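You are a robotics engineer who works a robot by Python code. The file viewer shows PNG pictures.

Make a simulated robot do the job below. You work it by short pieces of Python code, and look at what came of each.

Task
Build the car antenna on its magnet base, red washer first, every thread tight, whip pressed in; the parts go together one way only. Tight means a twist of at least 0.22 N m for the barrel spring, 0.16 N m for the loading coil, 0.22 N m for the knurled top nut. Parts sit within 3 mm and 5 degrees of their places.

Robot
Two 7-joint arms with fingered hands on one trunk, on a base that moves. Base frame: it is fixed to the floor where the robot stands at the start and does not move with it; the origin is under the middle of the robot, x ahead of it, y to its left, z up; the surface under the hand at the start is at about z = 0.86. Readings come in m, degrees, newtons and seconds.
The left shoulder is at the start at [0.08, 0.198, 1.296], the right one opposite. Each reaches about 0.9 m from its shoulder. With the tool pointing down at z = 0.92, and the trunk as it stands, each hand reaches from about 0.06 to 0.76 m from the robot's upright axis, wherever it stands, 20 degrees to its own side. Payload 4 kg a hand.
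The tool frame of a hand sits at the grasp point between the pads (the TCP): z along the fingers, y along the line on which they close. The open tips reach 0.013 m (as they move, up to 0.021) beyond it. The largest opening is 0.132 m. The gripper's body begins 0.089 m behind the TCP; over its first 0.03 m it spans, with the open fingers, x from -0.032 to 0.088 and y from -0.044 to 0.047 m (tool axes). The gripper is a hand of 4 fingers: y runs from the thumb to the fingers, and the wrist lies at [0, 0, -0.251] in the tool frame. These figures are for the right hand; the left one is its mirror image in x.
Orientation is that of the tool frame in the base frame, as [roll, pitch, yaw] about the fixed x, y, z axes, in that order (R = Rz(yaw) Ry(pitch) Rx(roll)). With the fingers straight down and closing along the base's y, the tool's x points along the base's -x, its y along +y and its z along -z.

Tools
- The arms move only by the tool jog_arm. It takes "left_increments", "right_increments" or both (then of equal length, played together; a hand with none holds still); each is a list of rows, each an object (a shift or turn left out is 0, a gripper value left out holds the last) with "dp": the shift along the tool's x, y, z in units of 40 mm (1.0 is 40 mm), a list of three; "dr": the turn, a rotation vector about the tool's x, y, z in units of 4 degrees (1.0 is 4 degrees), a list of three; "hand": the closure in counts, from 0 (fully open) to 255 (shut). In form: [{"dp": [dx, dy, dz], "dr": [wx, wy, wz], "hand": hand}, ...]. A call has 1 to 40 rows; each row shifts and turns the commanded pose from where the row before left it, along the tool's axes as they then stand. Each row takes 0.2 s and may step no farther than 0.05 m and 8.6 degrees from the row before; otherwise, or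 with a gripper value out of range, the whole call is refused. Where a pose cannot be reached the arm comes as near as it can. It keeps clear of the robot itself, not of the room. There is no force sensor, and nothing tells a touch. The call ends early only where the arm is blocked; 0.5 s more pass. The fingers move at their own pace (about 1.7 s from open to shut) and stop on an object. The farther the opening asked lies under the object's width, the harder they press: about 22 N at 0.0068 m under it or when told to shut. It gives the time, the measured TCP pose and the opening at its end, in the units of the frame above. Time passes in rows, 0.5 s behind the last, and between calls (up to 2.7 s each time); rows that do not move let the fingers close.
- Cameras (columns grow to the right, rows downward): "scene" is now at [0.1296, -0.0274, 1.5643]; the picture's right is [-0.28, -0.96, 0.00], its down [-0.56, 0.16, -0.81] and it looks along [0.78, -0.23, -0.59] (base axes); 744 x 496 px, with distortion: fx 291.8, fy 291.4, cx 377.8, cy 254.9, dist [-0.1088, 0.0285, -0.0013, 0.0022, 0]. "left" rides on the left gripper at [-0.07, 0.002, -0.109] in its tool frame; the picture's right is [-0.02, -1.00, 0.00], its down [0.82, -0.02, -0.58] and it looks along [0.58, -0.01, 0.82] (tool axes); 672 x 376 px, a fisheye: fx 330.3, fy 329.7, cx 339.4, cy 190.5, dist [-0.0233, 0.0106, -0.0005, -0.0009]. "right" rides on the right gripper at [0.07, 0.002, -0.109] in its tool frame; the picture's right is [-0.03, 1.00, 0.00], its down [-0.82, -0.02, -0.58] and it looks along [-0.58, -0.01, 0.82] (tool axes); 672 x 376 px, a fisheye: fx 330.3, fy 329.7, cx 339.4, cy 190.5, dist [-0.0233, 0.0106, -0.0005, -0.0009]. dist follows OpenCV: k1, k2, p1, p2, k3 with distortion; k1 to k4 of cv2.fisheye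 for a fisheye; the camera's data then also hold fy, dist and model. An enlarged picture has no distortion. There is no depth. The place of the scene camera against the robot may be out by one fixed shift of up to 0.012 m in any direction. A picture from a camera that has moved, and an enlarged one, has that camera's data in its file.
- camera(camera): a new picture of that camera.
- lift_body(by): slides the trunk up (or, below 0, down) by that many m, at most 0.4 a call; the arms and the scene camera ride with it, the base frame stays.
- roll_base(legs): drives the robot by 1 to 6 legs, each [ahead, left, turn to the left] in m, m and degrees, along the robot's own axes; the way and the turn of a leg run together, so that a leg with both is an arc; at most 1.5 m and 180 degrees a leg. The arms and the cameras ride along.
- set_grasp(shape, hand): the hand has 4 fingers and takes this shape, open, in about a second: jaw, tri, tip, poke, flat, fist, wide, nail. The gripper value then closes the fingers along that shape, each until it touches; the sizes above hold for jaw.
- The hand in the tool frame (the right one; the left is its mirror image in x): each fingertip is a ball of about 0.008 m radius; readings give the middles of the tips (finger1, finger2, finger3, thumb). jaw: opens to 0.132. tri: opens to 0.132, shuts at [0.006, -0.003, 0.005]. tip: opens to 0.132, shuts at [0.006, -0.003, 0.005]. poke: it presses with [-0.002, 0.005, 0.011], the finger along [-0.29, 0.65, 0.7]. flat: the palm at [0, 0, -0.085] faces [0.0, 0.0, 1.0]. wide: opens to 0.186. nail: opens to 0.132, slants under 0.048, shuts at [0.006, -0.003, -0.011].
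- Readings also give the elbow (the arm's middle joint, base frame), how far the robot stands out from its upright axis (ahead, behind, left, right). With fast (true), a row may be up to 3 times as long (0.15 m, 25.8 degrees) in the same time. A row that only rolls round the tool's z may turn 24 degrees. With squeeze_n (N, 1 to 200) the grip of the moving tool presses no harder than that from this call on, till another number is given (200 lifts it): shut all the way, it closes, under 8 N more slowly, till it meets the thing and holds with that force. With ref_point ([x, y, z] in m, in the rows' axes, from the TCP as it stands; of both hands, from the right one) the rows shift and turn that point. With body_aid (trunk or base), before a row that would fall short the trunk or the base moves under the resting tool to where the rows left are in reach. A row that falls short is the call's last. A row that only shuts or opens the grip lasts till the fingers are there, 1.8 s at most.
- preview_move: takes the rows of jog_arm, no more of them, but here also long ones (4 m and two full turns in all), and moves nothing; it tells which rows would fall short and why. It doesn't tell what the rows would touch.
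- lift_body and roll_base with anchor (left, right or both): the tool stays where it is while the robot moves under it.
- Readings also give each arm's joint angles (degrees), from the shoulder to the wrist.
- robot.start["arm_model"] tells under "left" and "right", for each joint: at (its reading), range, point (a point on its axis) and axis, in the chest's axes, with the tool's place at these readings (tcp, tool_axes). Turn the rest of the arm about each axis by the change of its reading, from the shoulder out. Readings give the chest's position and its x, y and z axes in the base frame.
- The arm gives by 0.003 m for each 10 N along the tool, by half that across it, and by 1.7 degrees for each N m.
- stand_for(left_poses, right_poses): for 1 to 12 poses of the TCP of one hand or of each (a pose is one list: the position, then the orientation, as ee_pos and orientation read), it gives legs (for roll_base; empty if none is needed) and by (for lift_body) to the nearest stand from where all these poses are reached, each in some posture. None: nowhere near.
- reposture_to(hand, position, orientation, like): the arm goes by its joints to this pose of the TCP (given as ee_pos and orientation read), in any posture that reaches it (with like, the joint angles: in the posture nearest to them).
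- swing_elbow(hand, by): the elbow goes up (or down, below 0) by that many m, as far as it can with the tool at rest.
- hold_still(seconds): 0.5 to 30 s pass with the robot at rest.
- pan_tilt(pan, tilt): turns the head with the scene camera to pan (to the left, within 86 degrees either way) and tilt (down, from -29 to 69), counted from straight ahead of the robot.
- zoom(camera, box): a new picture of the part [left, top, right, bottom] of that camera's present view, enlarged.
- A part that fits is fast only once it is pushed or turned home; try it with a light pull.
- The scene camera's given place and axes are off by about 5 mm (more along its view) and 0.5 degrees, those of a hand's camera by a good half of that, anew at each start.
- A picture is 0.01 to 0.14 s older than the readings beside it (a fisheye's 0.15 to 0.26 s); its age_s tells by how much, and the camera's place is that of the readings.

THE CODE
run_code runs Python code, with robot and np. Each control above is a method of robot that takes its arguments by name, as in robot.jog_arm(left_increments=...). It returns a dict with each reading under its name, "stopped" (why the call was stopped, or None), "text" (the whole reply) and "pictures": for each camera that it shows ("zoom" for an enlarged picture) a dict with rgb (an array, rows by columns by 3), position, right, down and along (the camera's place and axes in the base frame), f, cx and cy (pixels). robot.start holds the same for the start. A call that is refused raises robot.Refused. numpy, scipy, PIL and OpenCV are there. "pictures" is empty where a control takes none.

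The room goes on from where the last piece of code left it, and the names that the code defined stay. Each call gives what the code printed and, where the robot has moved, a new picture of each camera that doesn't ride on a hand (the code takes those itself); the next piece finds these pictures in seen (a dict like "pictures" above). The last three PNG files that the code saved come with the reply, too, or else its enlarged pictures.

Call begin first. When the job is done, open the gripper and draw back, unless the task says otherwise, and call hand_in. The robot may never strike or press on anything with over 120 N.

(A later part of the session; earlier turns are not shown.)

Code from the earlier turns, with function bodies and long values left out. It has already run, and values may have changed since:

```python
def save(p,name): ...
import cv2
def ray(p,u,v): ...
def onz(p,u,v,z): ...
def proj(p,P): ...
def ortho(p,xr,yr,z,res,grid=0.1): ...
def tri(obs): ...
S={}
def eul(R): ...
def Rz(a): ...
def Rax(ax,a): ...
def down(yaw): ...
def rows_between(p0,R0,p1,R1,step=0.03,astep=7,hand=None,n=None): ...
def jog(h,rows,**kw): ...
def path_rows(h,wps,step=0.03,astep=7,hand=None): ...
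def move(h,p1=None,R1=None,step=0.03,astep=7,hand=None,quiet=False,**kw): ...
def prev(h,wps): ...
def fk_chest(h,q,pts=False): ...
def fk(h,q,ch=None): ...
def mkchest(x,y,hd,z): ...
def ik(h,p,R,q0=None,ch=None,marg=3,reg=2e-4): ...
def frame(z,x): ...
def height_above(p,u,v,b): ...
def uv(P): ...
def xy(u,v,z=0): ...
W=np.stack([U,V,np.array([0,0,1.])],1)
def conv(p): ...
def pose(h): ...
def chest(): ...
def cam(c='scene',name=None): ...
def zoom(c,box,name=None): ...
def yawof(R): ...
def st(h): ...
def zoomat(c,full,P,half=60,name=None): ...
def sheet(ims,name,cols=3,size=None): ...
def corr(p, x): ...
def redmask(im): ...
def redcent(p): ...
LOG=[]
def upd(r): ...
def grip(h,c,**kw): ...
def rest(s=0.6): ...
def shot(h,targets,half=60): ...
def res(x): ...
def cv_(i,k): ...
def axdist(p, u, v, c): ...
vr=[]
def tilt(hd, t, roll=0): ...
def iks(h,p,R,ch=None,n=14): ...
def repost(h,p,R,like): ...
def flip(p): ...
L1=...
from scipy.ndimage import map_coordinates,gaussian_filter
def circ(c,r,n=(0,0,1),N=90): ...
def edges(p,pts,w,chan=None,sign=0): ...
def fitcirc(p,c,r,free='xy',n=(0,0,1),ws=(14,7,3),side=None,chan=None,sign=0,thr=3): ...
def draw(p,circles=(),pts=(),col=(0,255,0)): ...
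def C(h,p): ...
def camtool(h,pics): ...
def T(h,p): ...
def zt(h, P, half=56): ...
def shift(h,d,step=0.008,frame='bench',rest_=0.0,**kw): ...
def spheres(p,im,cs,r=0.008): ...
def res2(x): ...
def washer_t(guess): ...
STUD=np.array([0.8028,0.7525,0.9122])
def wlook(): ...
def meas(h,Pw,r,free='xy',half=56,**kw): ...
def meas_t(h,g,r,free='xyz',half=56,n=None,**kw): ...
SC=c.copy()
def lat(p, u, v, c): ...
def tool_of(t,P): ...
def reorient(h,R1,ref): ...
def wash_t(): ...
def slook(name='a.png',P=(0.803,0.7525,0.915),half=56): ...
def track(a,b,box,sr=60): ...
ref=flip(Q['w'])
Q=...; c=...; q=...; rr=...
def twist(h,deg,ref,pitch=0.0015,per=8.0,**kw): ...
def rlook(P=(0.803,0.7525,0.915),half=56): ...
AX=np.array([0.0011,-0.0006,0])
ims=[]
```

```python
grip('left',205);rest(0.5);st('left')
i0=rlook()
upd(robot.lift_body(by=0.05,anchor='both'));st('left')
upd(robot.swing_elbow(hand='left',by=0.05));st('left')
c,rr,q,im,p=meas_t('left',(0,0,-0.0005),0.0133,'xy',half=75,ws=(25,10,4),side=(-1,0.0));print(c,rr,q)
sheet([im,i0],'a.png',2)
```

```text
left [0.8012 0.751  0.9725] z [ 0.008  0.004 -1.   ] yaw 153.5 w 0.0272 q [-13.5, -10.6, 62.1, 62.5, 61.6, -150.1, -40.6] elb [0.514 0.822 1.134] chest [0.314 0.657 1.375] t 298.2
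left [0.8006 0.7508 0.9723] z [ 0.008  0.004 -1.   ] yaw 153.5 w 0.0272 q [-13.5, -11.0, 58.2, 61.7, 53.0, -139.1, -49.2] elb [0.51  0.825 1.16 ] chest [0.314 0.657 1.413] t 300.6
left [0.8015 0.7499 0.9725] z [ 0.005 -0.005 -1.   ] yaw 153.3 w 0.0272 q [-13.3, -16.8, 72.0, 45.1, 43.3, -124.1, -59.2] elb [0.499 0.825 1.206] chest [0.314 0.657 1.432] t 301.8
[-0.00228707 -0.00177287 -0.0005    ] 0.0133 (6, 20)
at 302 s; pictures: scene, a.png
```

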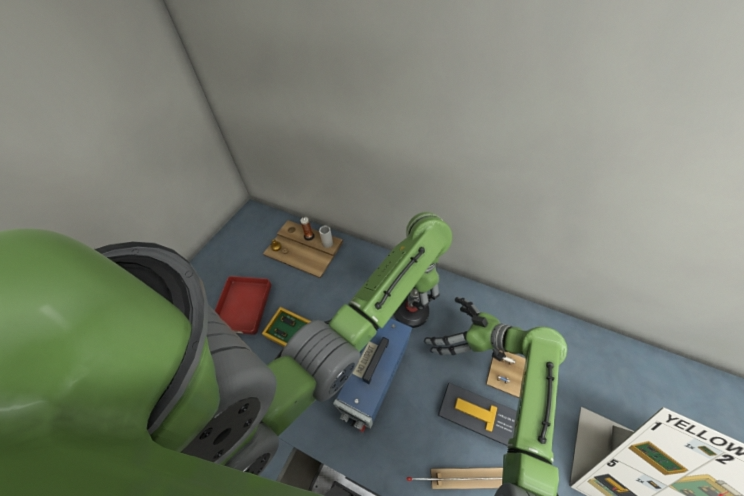

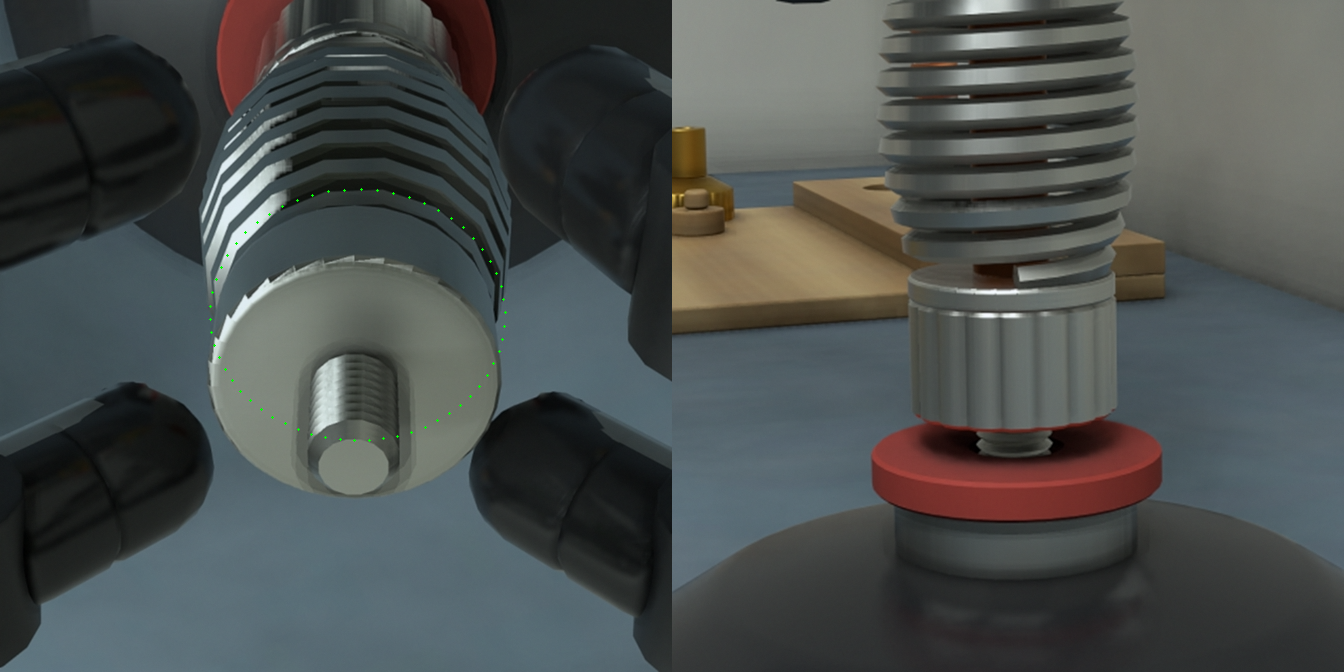

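```python
def coarse(p,g,r,n,rng_=0.007,st_=0.0004,side=(-1,1),zs=(0,)):
    im=gaussian_filter(p['rgb'].astype(float),(1.5,1.5,0));gy,gx=np.gradient(im,axis=(0,1))
    base=circ((0,0,0),r,n,N=72);dv=p['position']-np.array(g);dv=dv-np.array(n)*(dv@n);dv/=np.linalg.norm(dv);cs=base@dv/r;ok=(cs>=side[0])&(cs<=side[1])
    u0=proj(p,base+g);tn=np.roll(u0,-1,0)-np.roll(u0,1,0);tn/=np.linalg.norm(tn,axis=1)[:,None];nn=np.stack([tn[:,1],-tn[:,0]],1)[ok];base=base[ok]
    o=np.arange(-rng_,rng_+1e-9,st_);G=np.array([[a,b,z_] for a in o for b in o for z_ in zs])+g
    uv_=proj(p,(G[:,None]+base[None]).reshape(-1,3)).reshape(len(G),-1,2)
    H,Wd=im.shape[:2];xi=np.clip(np.round(uv_[...,0]).astype(int),0,Wd-1);yi=np.clip(np.round(uv_[...,1]).astype(int),0,H-1)
    gg=np.linalg.norm(gx[yi,xi]*nn[None,:,0,None]+gy[yi,xi]*nn[None,:,1,None],axis=2)
    sc=np.minimum(gg,6).mean(1);return G[sc.argmax()],sc.max()
def find_t(h,g,r,free='xy',half=75,rng_=0.007,side=(-1,0.2),ws=(6,3),**kw):
    nt=pose(h)[1].T@np.array([0,0,1.]);g=np.array(g,float)
    z=zt(h,g,half);p=T(h,z);g2,sc=coarse(p,g,r,nt,rng_,0.0003,side)
    c,rr,q=fitcirc(p,g2,r,free,n=nt,side=side,ws=ws,**kw)
    return c,rr,q,draw(p,[(c,rr,nt)]),p
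c,rr,q,im,p=find_t('left',(0,0,-0.0018),0.0132,'xyr');print(c,rr,q)
ims=[im]
if q[0]>35:
    grip('left',195)
    shift('left',[c[0],c[1],0],frame='tool')
    def roll(h,deg,per=20,**kw):
        n=max(1,int(np.ceil(abs(deg)/per-1e-9)));return jog(h,[{'dr':[0,0,deg/n/4]}]*n,**kw)
    roll('left',-(160-S['left_joint angles'][6])*0.93,16);rest(0.8);st('left')
    c,rr,q,im,p=find_t('left',(0,0,-0.0018),0.0132,'xyr');print(c,rr,q);ims.append(im)
sheet(ims,'a.png',2)
```

```text
[ 0.0035438  -0.00167271 -0.0018    ] 0.013374612350388225 (32, 51)
at 302 s; pictures: a.png
```

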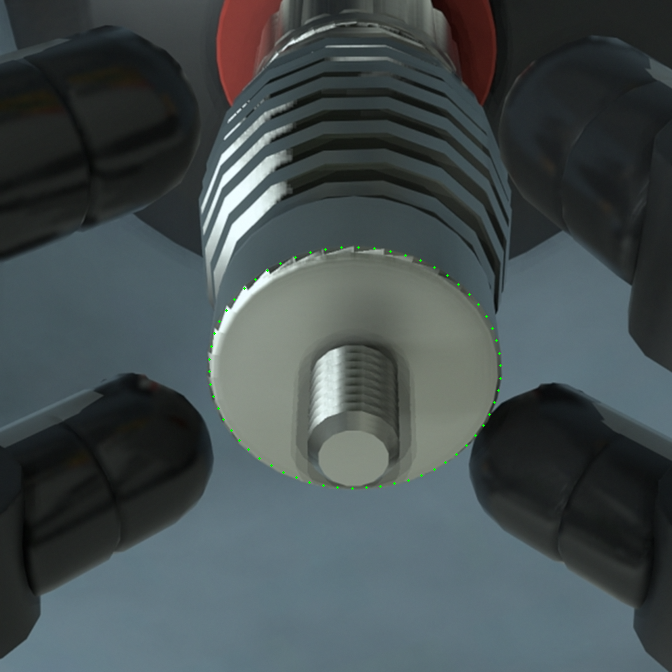

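```python
def roll(h,deg,per=16,**kw):
    n=max(1,int(np.ceil(abs(deg)/per-1e-9)));return jog(h,[{'dr':[0,0,deg/n/4]}]*n,**kw)
grip('left',195)
shift('left',[c[0],c[1],0],frame='tool')
roll('left',-205);rest(0.8);st('left')
c,rr,q,im,p=find_t('left',(0,0,-0.0018),0.0133,'xyr');print(c,rr,q)
sheet([im,rlook((0.803,0.7525,0.945),85)],'a.png',2)
```

```text
left [0.8053 0.752  0.9702] z [ 0.005  0.002 -1.   ] yaw -1.8 w 0.0318 q [-13.2, -19.3, 87.8, 24.8, 37.4, -113.9, 139.7] elb [0.505 0.826 1.24 ] chest [0.313 0.656 1.427] t 307.5
[ 0.00416642 -0.00064886 -0.0018    ] 0.0132555031226765 (33, 51)
at 308 s; pictures: scene, a.png
```

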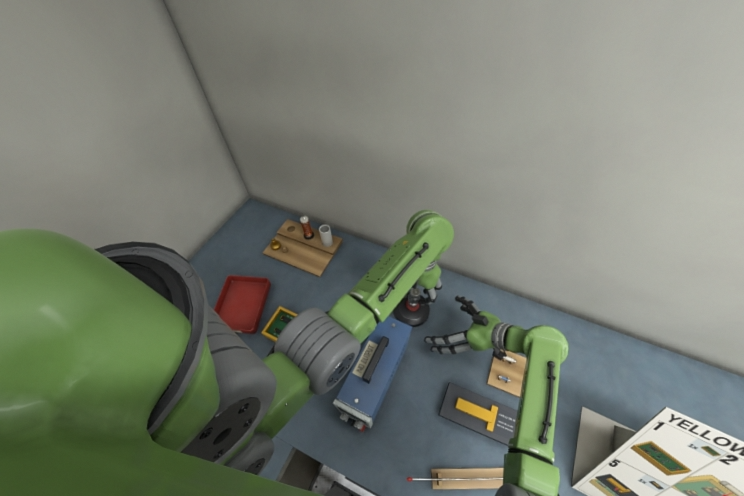

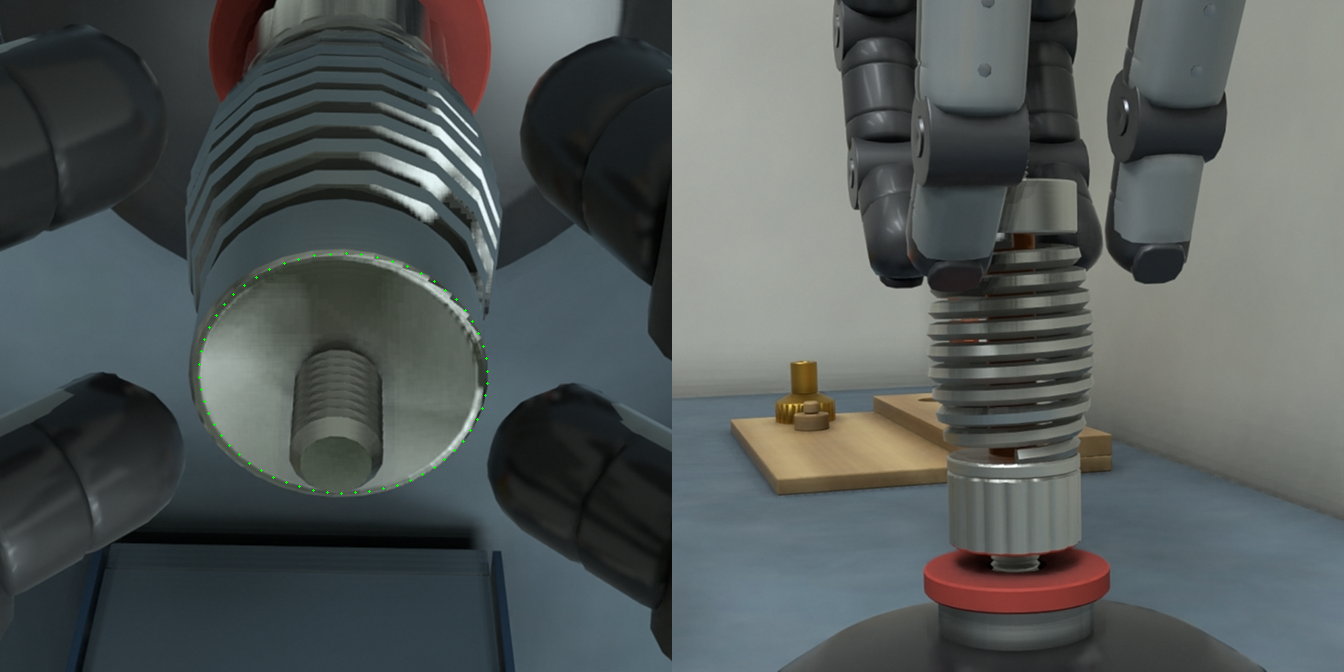

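```python
def est(h):
    ch=chest();p_fk=fk(h,S[h+'_joint angles'],ch)[0];p0_=pose(h)[0];D=[];last=None
    for L in LOG[::-1][:200]:
        pr_=W.T@np.array(L[h+'_ee_pos'])
        if np.linalg.norm(pr_-p0_)>0.06: continue
        if last is not None and np.linalg.norm(pr_-last)<0.0004: continue
        last=pr_
        D.append(pr_-fk(h,L[h+'_joint angles'],(W.T@np.array(L['chest position']),W.T@np.array(L['chest axes']).T))[0])
        if len(D)>=14: break
    return 0.65*(p_fk+np.mean(D,0))+0.35*p0_
print(est('left'),pose('left')[0])
def centre(h,ztop,r,zt_goal,tol=0.0008,goal=(0.0,0.0),it=3,half=75,**kw):
    for k in range(it):
        zz=est(h)[2]-ztop
        c,rr,q,im,p=find_t(h,(0,0,zz),r,'xyr',half=half,**kw)
        d=np.array([c[0]-goal[0],c[1]-goal[1],zz-zt_goal]);print('  centre',(d*1e3).round(1),round(rr*1e3,2),q)
        if q[0]<18 or abs(rr-r)>0.0012: print('  BAD FIT');return None,im
        if np.hypot(d[0],d[1])<tol and abs(d[2])<0.0013: break
        if k<it-1: shift(h,d,frame='tool',step=0.005,rest_=0.7)
    return c,im
p=rlook((0.803,0.7525,0.945),85)
print(lat(p,380,181,STUD),lat(p,345,570,STUD))
ZT=0.974
c,im=centre('left',ZT,0.0133,-0.0005)
if c is not None:
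    grip('left',255,squeeze_n=10);rest(0.4)
    twist('left',280,(c[0],c[1],0));rest(0.5);st('left')
    i1=rlook()
    sheet([im,i1],'a.png',2)
```

```text
[0.80518693 0.75135733 0.97016372] [0.80525955 0.7519622  0.9702    ]
(np.float64(0.009435633117636405), np.float64(0.9759461932341316), array([ 0.95825886, -0.28590201,  0.        ])) (np.float64(0.0015128266923082636), np.float64(0.8989231687307907), array([ 0.95825886, -0.28590201,  0.        ]))
  centre [ 2.8 -0.1 -3.4] 13.35 (48, 51)
  centre [ 0.  -0.4  3.1] 12.95 (33, 51)
  centre [0.8 0.4 0.2] 13.39 (47, 51)
Traceback (most recent call last):
  File "code71", line 26, in <module>
    grip('left',255,squeeze_n=10);rest(0.4)
                                  ~~~~^^^^^
  File "code27", line 9, in rest
    def rest(s=0.6): return upd(robot.hold_still(seconds=s))
                                ~~~~~~~~~~~~~~~~^^^^^^^^^^^
Refused: 0.4 is not a number from 0.5 to 30
at 314 s; pictures: scene, 527_zoom.png, 530_zoom.png, 533_zoom.png
```

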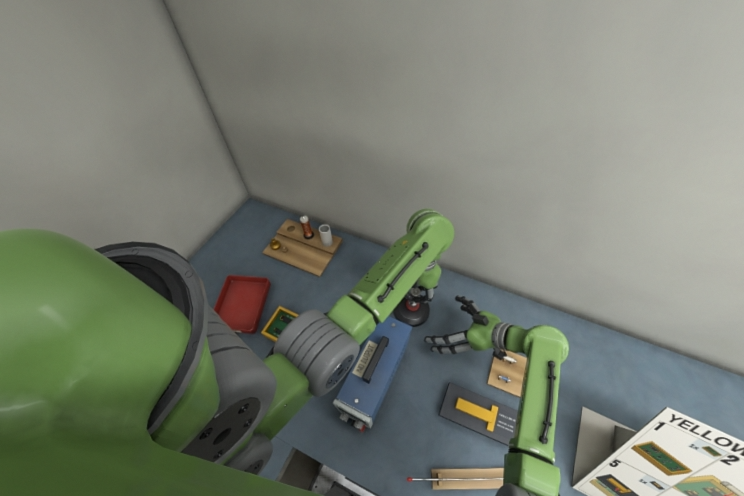

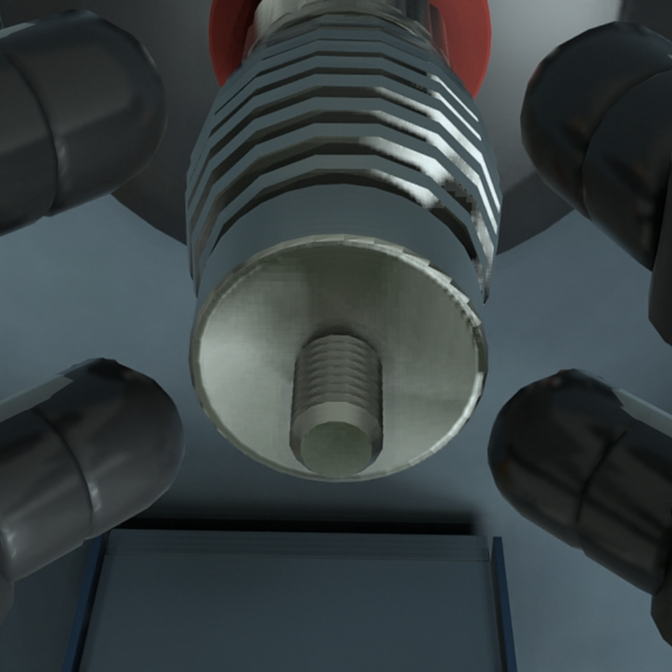

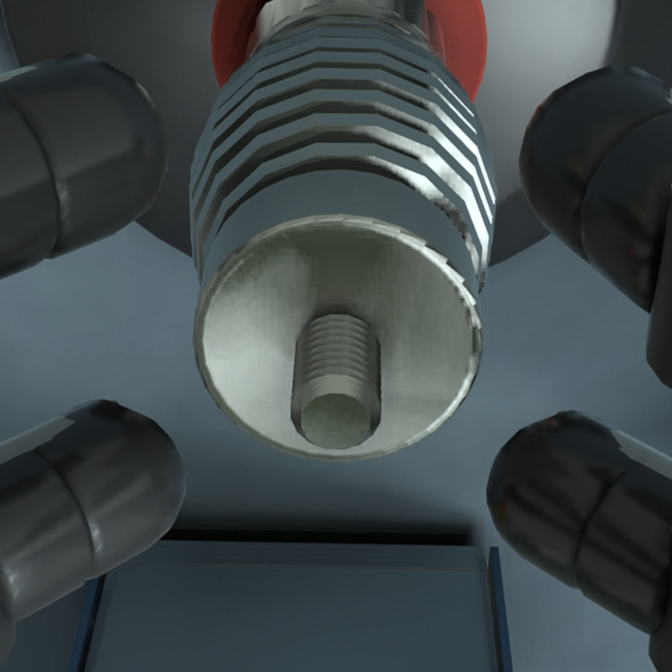

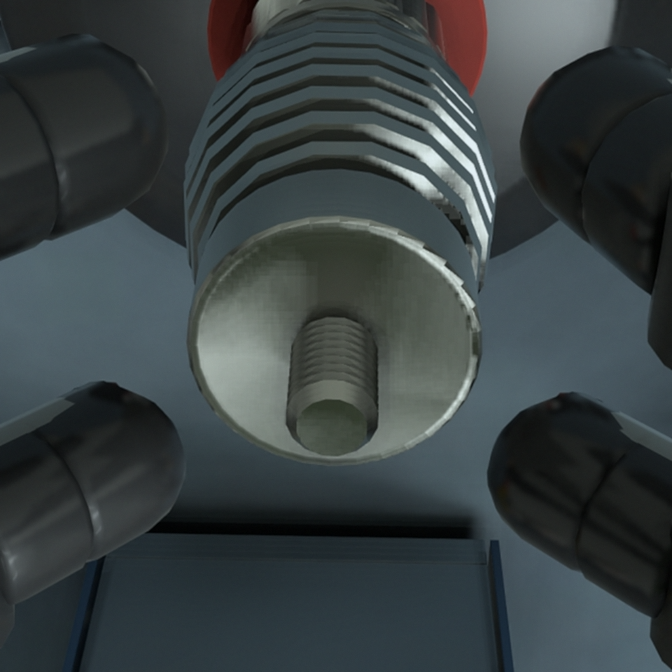

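```python
def rest(s=0.6): return upd(robot.hold_still(seconds=max(0.5,s)))
ims=[]
for k in range(2):
    twist('left',140,(c[0],c[1],0));ims.append(rlook());st('left')
    if (W.T@np.array(S['left_elbow']))[2]<1.16: break
sheet(ims,'a.png',2)
```

```text
left [0.8035 0.7515 0.9731] z [ 0.008  0.002 -1.   ] yaw -141.8 w 0.0001 q [-13.4, -16.7, 72.8, 45.9, 44.8, -126.8, 7.3] elb [0.503 0.823 1.195] chest [0.316 0.657 1.422] t 318.9
left [0.7997 0.7522 0.9715] z [ 0.001 -0.004 -1.   ] yaw 77.8 w 0.0001 q [-13.1, -9.5, 54.6, 64.0, 54.1, -139.9, -124.2] elb [0.51  0.824 1.158] chest [0.313 0.656 1.416] t 323.9
at 324 s; pictures: scene, a.png
```

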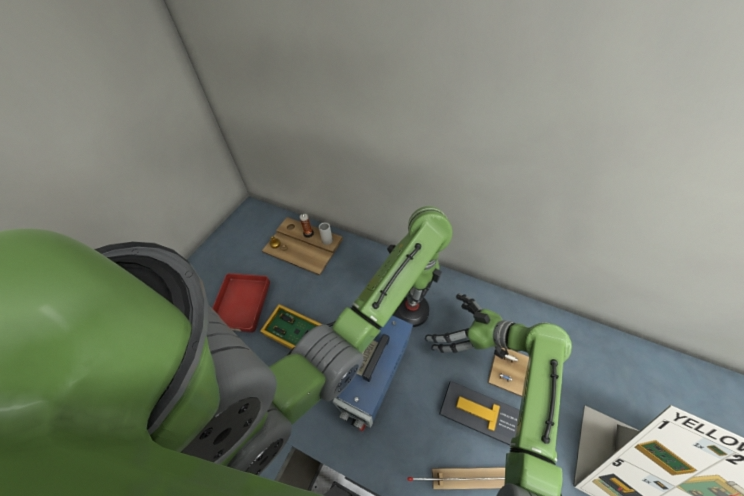

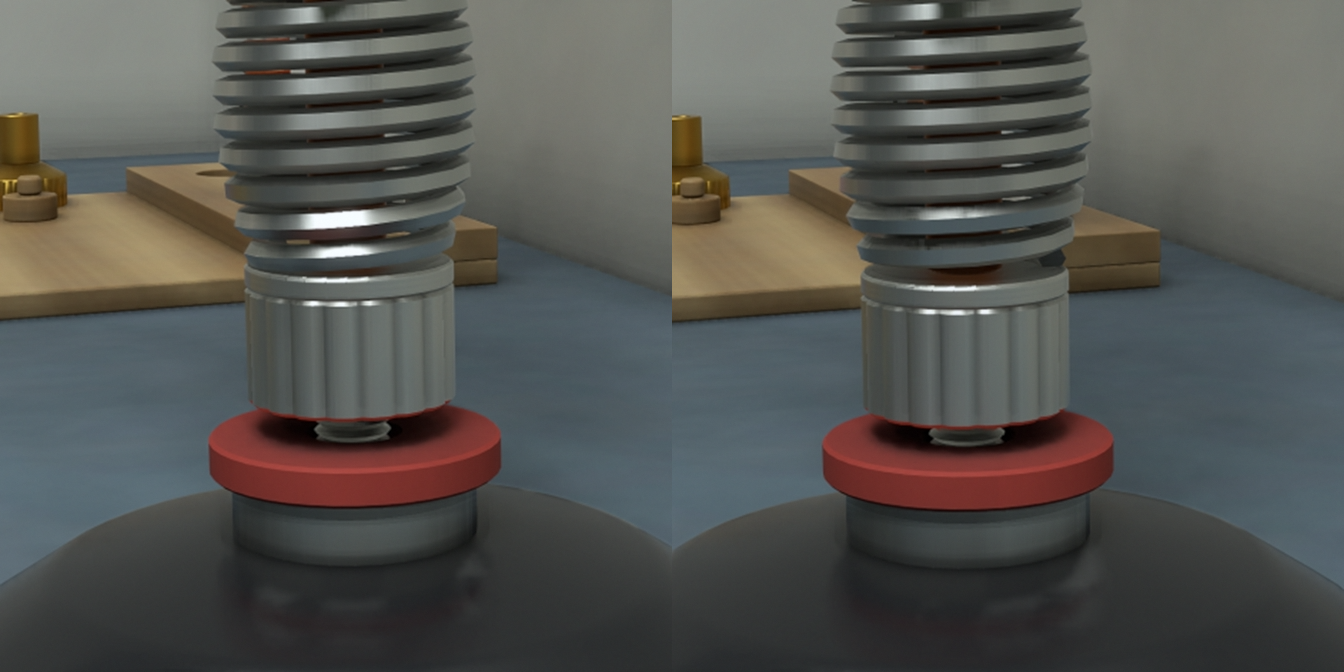

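```python
grip('left',195);rest(0.5)
shift('left',[0,0,0.035],step=0.01)
roll('left',-270);rest(0.8);st('left')
print('psu',onz(C('left',L1['full']),318,245,0.862).round(3),onz(C('left',L1['full']),417,234,0.862).round(3),onz(vr[1]['full'],485,75,0.862).round(3))
tp=est('left');tR=pose('left')[1]
c,rr,q,im,p=find_t('left',tR.T@(np.array([0.797,0.752,0.973])-tp),0.0133,'xyr',rng_=0.009,half=90);print(c,rr,q,(tp+tR@c).round(4))
Q=shot('right',dict(w=(0.80,0.7525,0.915)),110)
sheet([im,flip(Q['w'])],'a.png',2)
```

```text
left [0.8043 0.7519 1.008 ] z [ 0.002 -0.    -1.   ] yaw -12.0 w 0.0312 q [-13.2, -19.5, 87.7, 35.1, 46.6, -129.5, 138.8] elb [0.505 0.828 1.226] chest [0.315 0.657 1.412] t 331.4
psu [0.688 0.805 0.862] [0.68  0.718 0.862] [0.689 0.731 0.862]
[ 6.29246741e-03 -7.31451866e-05  3.49222755e-02] 0.012998238448943824 (37, 51) [0.7975 0.7533 0.973 ]
at 332 s; pictures: scene, a.png
```

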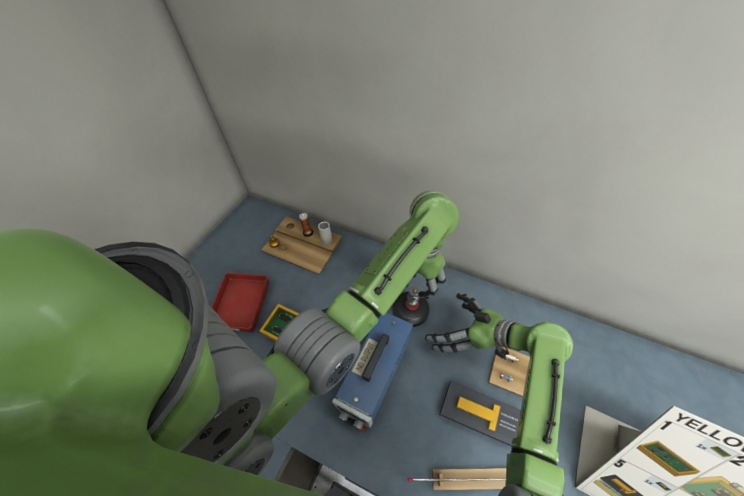

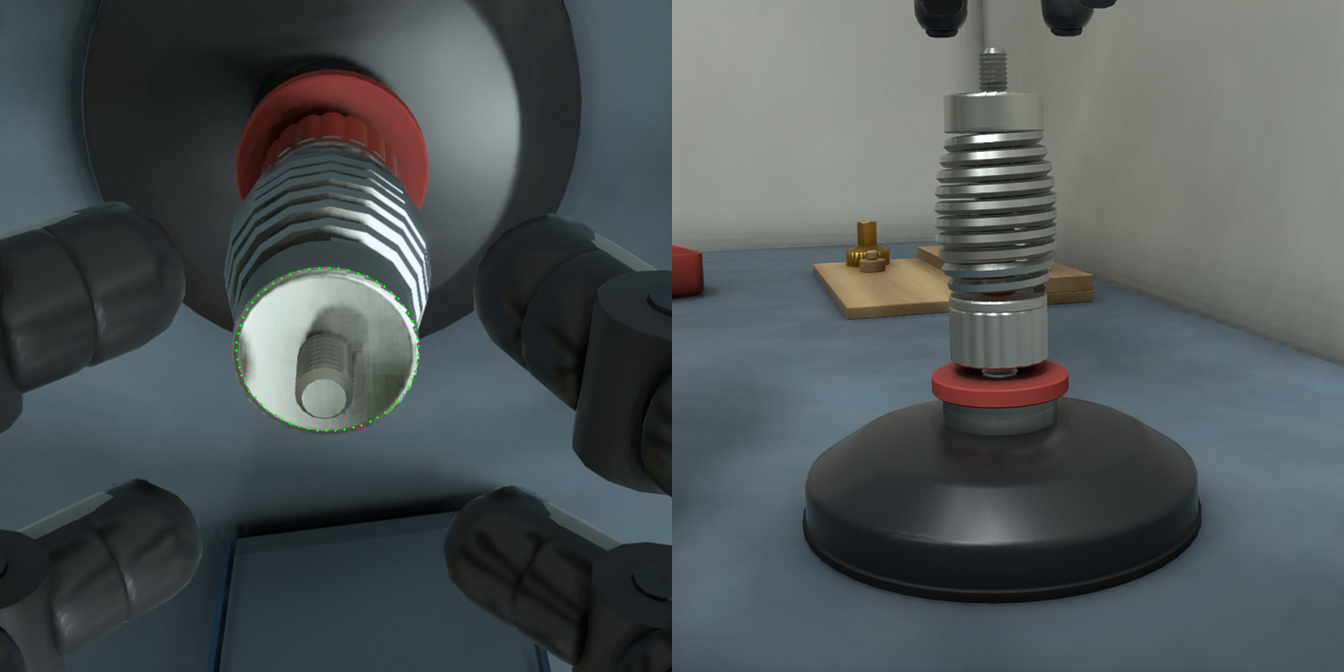

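```python
BASE=np.array([0.7975,0.7533,0.86])
shift('left',[0,0,0.035],step=0.02)
RH=tilt(80,50);dh=Rz(80)@np.array([1,0,0])
tipc=BASE-0.016*dh+np.array([0,0,0.0115])
PH=tipc-RH@np.array([0.018,0,0.005]);print(PH)
wps=[(PH-0.07*dh+[0,0,0.035],RH),(PH+[0,0,0.03],RH),(PH+[0,0,0.012],RH)]
r=prev('right',wps+[(PH,RH)])
if 'every row' in r['text']:
    jog('right',path_rows('right',wps,0.012,5));rest(0.8);st('right');st('left')
    sheet([cam('right')['rgb'][::-1,::-1],cam('left')],'a.png',2)
    zoom('scene',[360,250,520,400],'b.png')
```

```text
[0.79606566 0.74516544 0.88850274]
every row is in reach
right fingertips at the last pose, as now bent (base frame): [[1.031, 0.152, 0.871], [1.048, 0.167, 0.899], [1.148, 0.057, 0.899], [1.13, 0.042, 0.871]]
right [0.7962 0.7454 0.9019] z [ 0.133  0.753 -0.644] yaw 80.0 w 0.1318 q [-15.7, -15.0, 51.9, 45.1, 71.4, -77.8, -147.8] elb [0.473 0.481 1.141] chest [0.315 0.657 1.416] t 337.2
left [0.8025 0.7516 1.0442] z [ 0.001 -0.002 -1.   ] yaw -11.9 w 0.0312 q [-13.1, -18.6, 89.4, 37.3, 52.4, -138.0, 144.5] elb [0.509 0.825 1.236] chest [0.315 0.657 1.416] t 337.2
at 337 s; pictures: scene, a.png, b.png
```

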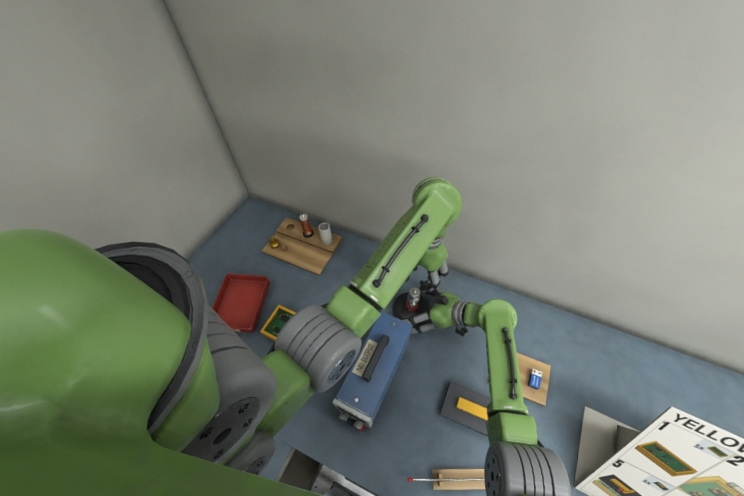

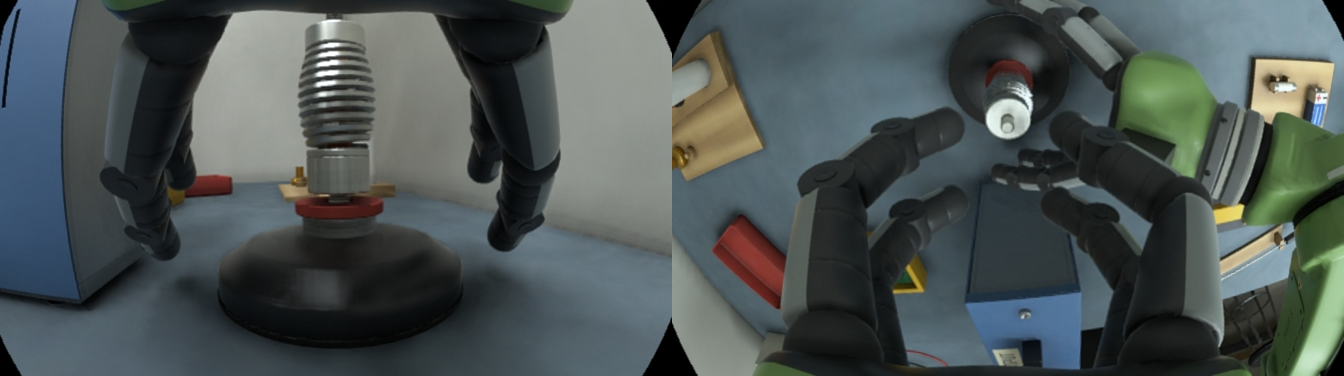

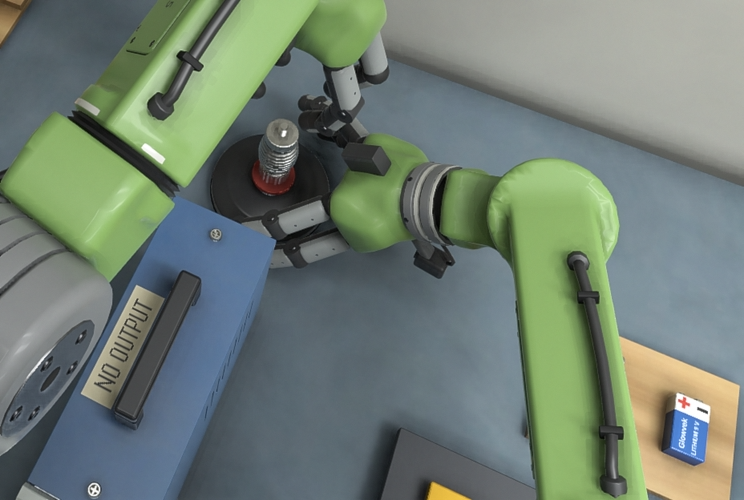

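```python
sz=zoom('scene',[400,270,470,340],'a.png')
move('left',(0.80,0.78,1.07),down(-12));rest(0.7)
f=cam('left');u_,v_=proj(f,(0.78,0.67,1.0))[0];print(u_,v_)
lz=zoom('left',[u_-70,max(0,v_-70),min(672,u_+70),v_+70],'b.png');save(f,'c.png')
```

```text
left [0.8017 0.7804 1.0708] z [ 0.001 -0.002 -1.   ] yaw -11.9 w 0.0312 q [-9.3, -19.8, 92.1, 39.6, 58.3, -145.7, 146.5] elb [0.506 0.832 1.242] chest [0.314 0.658 1.417] t 338.2
516.6600993494636 120.21734250292101
at 339 s; pictures: scene, a.png, b.png, c.png
```

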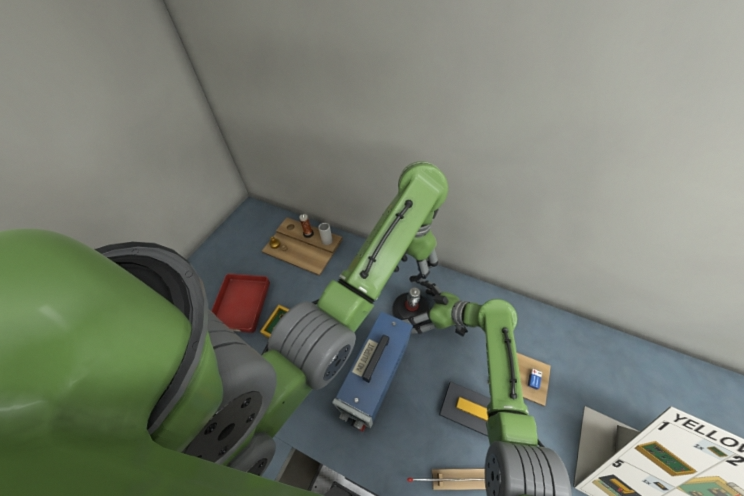

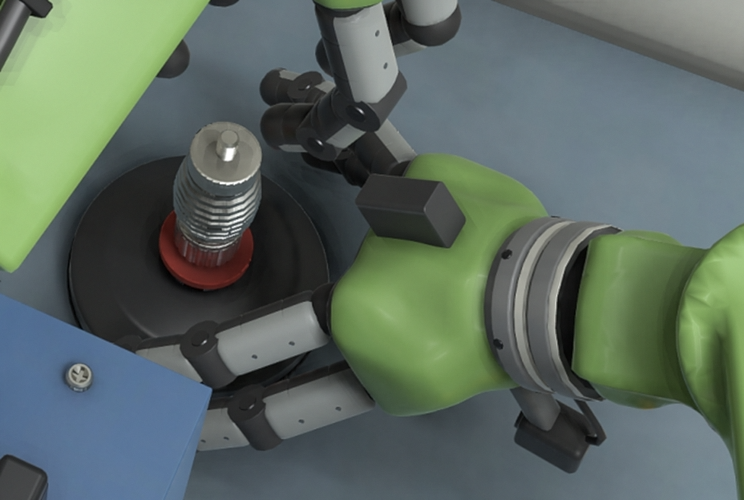

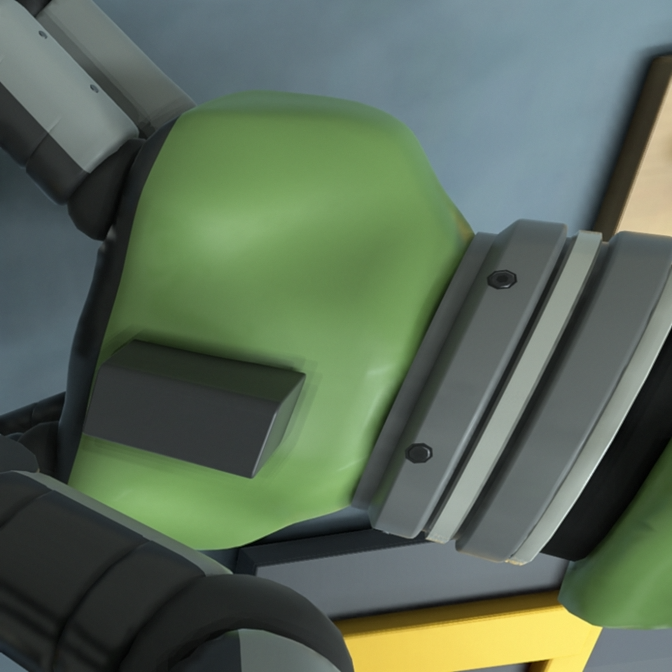

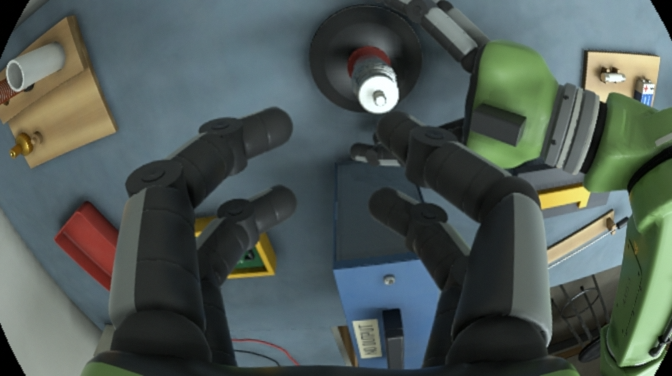

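```python
tR_=pose('right')
off=np.zeros(3)
X,e=tri([(sz,(228,139)),(C('left',f),(380,99))]);print('spring stud',X.round(4),e)
for a,b in [((356,203),(84,432)),((371,175),(101,364)),((442,182),(277,403)),((423,210),(252,476))]:
    X,e=tri([(sz,a),(C('left',lz),b)]);print(X.round(4),e,'r',round(np.hypot(*(X-BASE)[:2]),4),'tool',tool_of(tR_,X).round(4))
```

```text
spring stud [0.7931 0.7522 0.9678] [0.0014, 0.0014]
[0.7734 0.6983 0.9938] [0.0006, 0.0006] r 0.0601 tool [-0.0378  0.0143 -0.0978]
[0.7871 0.6962 0.993 ] [0.0001, 0.0001] r 0.0581 tool [-0.0374  0.0005 -0.097 ]
[0.7831 0.6725 1.0139] [0.0002, 0.0002] r 0.0821 tool [-0.0379  0.0003 -0.1289]
[0.7693 0.6753 1.015 ] [0.0002, 0.0002] r 0.0829 tool [-0.039   0.0143 -0.1293]
at 339 s; pictures: none, as the robot has not moved
```

```python
RH=tilt(78,56);dh=Rz(78)@np.array([1,0,0])
tipc=BASE-0.021*dh+np.array([0,0,0.0115])
PH=tipc-RH@np.array([0.018,0,0.005]);print(PH)
r=prev('right',[(PH+[0,0,0.012],RH),(PH,RH)])
if 'every row' in r['text']:
    move('right',PH+[0,0,0.012],RH,step=0.008,astep=3);rest(0.6)
    move('right',PH+[0,0,0.001],RH,step=0.004);rest(0.8);st('right')
    f=cam('right')
    sheet([f['rgb'][::-1,::-1],cam('left')],'a.png',2)
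    zoom('scene',[390,270,480,350],'b.png')
```

```text
[0.79436475 0.73854981 0.88921864]
every row is in reach
right fingertips at the last pose, as now bent (base frame): [[1.029, 0.151, 0.87], [1.044, 0.164, 0.899], [1.14, 0.05, 0.9], [1.124, 0.037, 0.87]]
right [0.7959 0.7388 0.8993] z [ 0.176  0.807 -0.564] yaw 77.6 w 0.1318 q [-13.0, -16.0, 49.4, 45.5, 78.2, -74.9, -154.6] elb [0.463 0.474 1.135] chest [0.313 0.658 1.417] t 340.0
right [0.7934 0.7396 0.8908] z [ 0.173  0.812 -0.558] yaw 78.3 w 0.1318 q [-13.0, -15.1, 47.8, 44.9, 78.9, -74.4, -156.9] elb [0.463 0.474 1.135] chest [0.313 0.658 1.417] t 341.4
right [0.7935 0.7392 0.891 ] z [ 0.173  0.812 -0.558] yaw 78.3 w 0.1318 q [-12.9, -15.1, 47.8, 44.9, 78.9, -74.4, -156.8] elb [0.463 0.474 1.135] chest [0.313 0.658 1.417] t 342.2
at 342 s; pictures: scene, a.png, b.png
```

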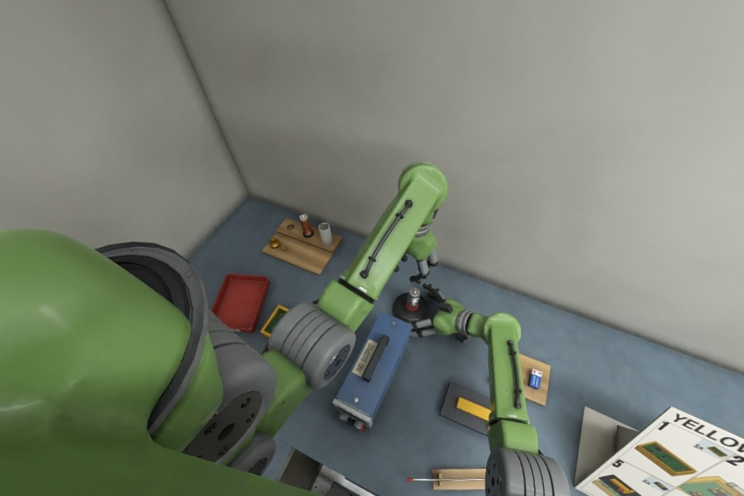

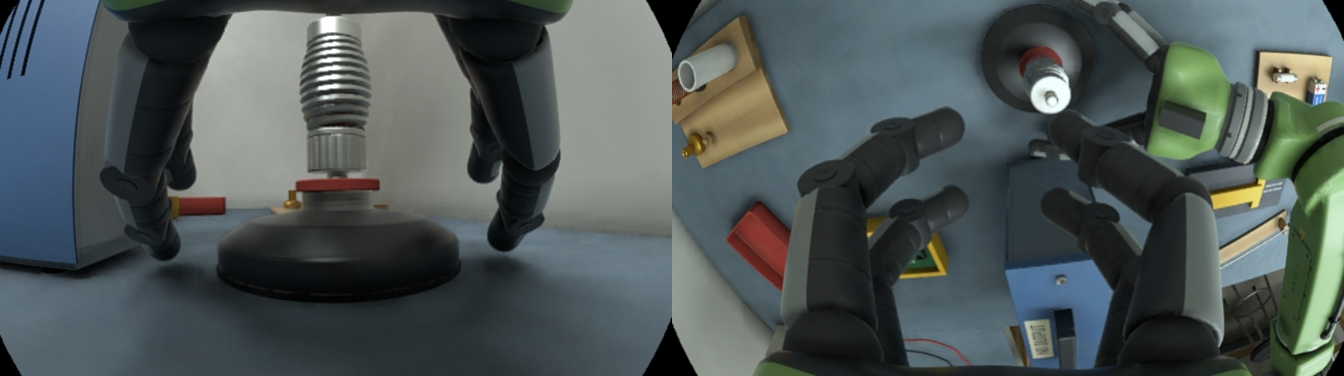

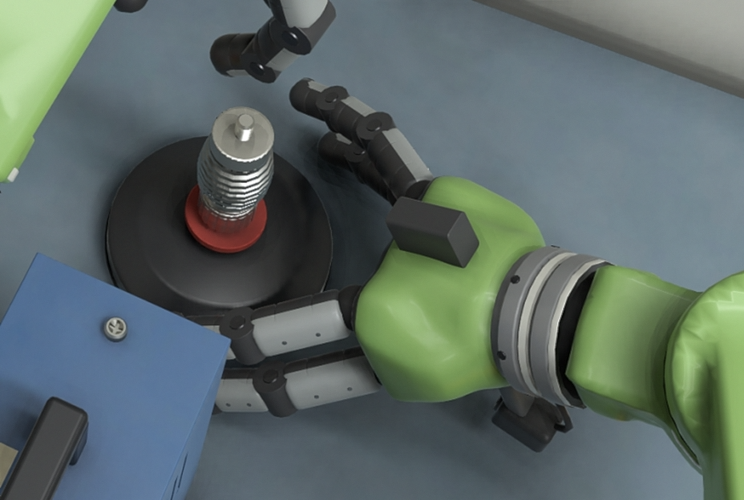

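```python
shift('right',[0.001,0,-0.002],rest_=0.6)
for cc in (50,66,80):
    grip('right',cc);rest(0.6);print(S['right_width'],S['right_fingertips'])
st('right')
f=cam('right')
sheet([f['rgb'][::-1,::-1],cam('left')],'a.png',2)
z=zoom('right',[130,60,542,260]);sheet([flip(z)],'b.png')
```

```text
0.1056 [[0.0179, 0.0616, 0.0054], [-0.0179, 0.0608, 0.0044], [-0.0184, -0.0614, 0.0042], [0.0185, -0.0615, 0.0047]]
0.0958 [[0.018, 0.0566, 0.0061], [-0.0183, 0.0552, 0.0058], [-0.0182, -0.0548, 0.0065], [0.0182, -0.0592, 0.0059]]
0.0905 [[0.0181, 0.0538, 0.0059], [-0.018, 0.0513, 0.0061], [-0.0181, -0.05, 0.0058], [0.0179, -0.0572, 0.0056]]
right [0.7927 0.7391 0.8886] z [ 0.172  0.812 -0.558] yaw 78.4 w 0.0905 q [-12.9, -14.5, 47.1, 44.5, 79.0, -74.1, -157.5] elb [0.466 0.476 1.133] chest [0.314 0.657 1.417] t 348.5
at 349 s; pictures: scene, a.png, b.png
```

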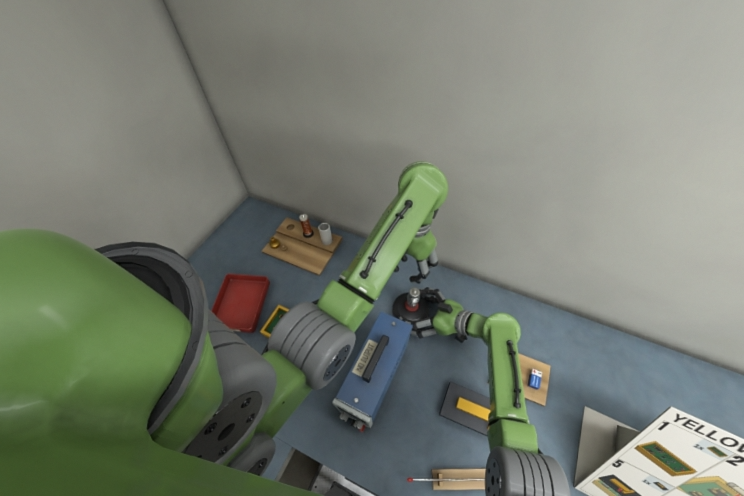

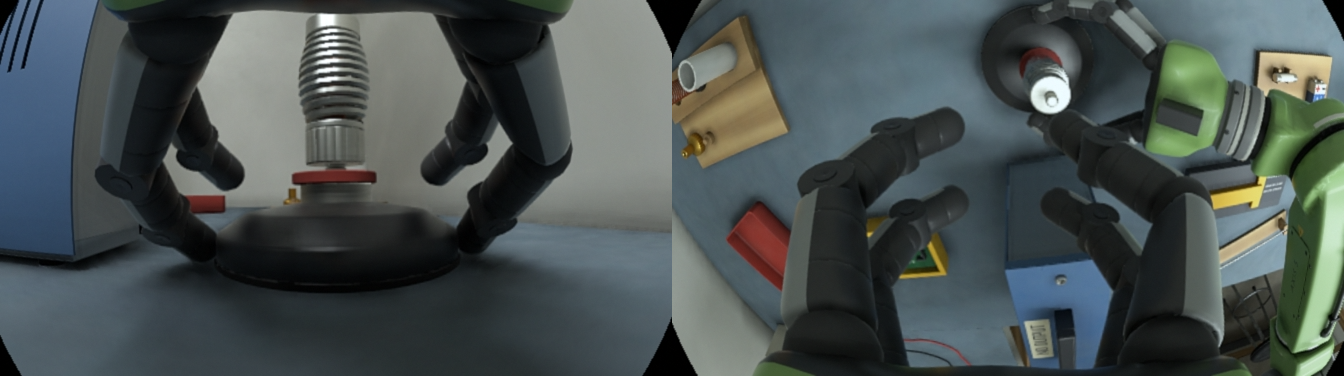

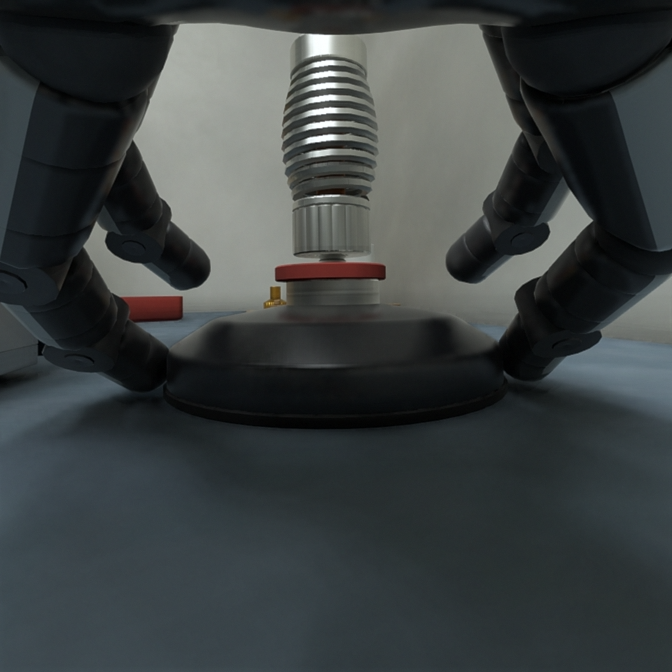

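```python
def rz(P,half=56):
    f=cam('right');return flip(zoomat('right',f,P,half))
GAP=(0.7975,0.7533,0.905)
jog('left',path_rows('left',[((0.7975,0.7533,1.03),down(5)),((0.7975,0.7533,0.99),down(5))],0.015,7));rest(0.7);st('left')
ZT=0.973
c,im=centre('left',ZT,0.0133,0.017,it=2)
if c is not None:
    shift('left',[c[0],c[1],c[2]+0.0005],frame='tool',step=0.005,rest_=0.7)
    c,im=centre('left',ZT,0.0133,-0.0005)
st('left')
sheet([im,rz(GAP),zoom('scene',[390,270,480,350])],'a.png',2)
```

```text
left [0.7968 0.7553 0.9877] z [-0.002  0.005 -1.   ] yaw 4.8 w 0.0312 q [-13.2, -19.6, 80.3, 42.1, 46.1, -129.1, 155.1] elb [0.499 0.825 1.211] chest [0.314 0.658 1.417] t 351.1
  centre [ 1.  -1.8 -2.3] 13.34 (44, 51)
  centre [ 0.2  0.4 -0. ] 12.69 (36, 50)
  centre [-1.5 -0.3  0.6] 12.92 (34, 51)
  centre [ 0.1  1.1 -0.7] 13.36 (42, 50)
  centre [-0.6 -0.1 -0.3] 13.29 (40, 51)
left [0.7965 0.7534 0.9729] z [-0.002  0.007 -1.   ] yaw 4.8 w 0.0312 q [-13.4, -19.4, 78.0, 43.1, 45.0, -127.4, 154.3] elb [0.501 0.825 1.196] chest [0.314 0.656 1.413] t 357.3
at 357 s; pictures: scene, a.png
```

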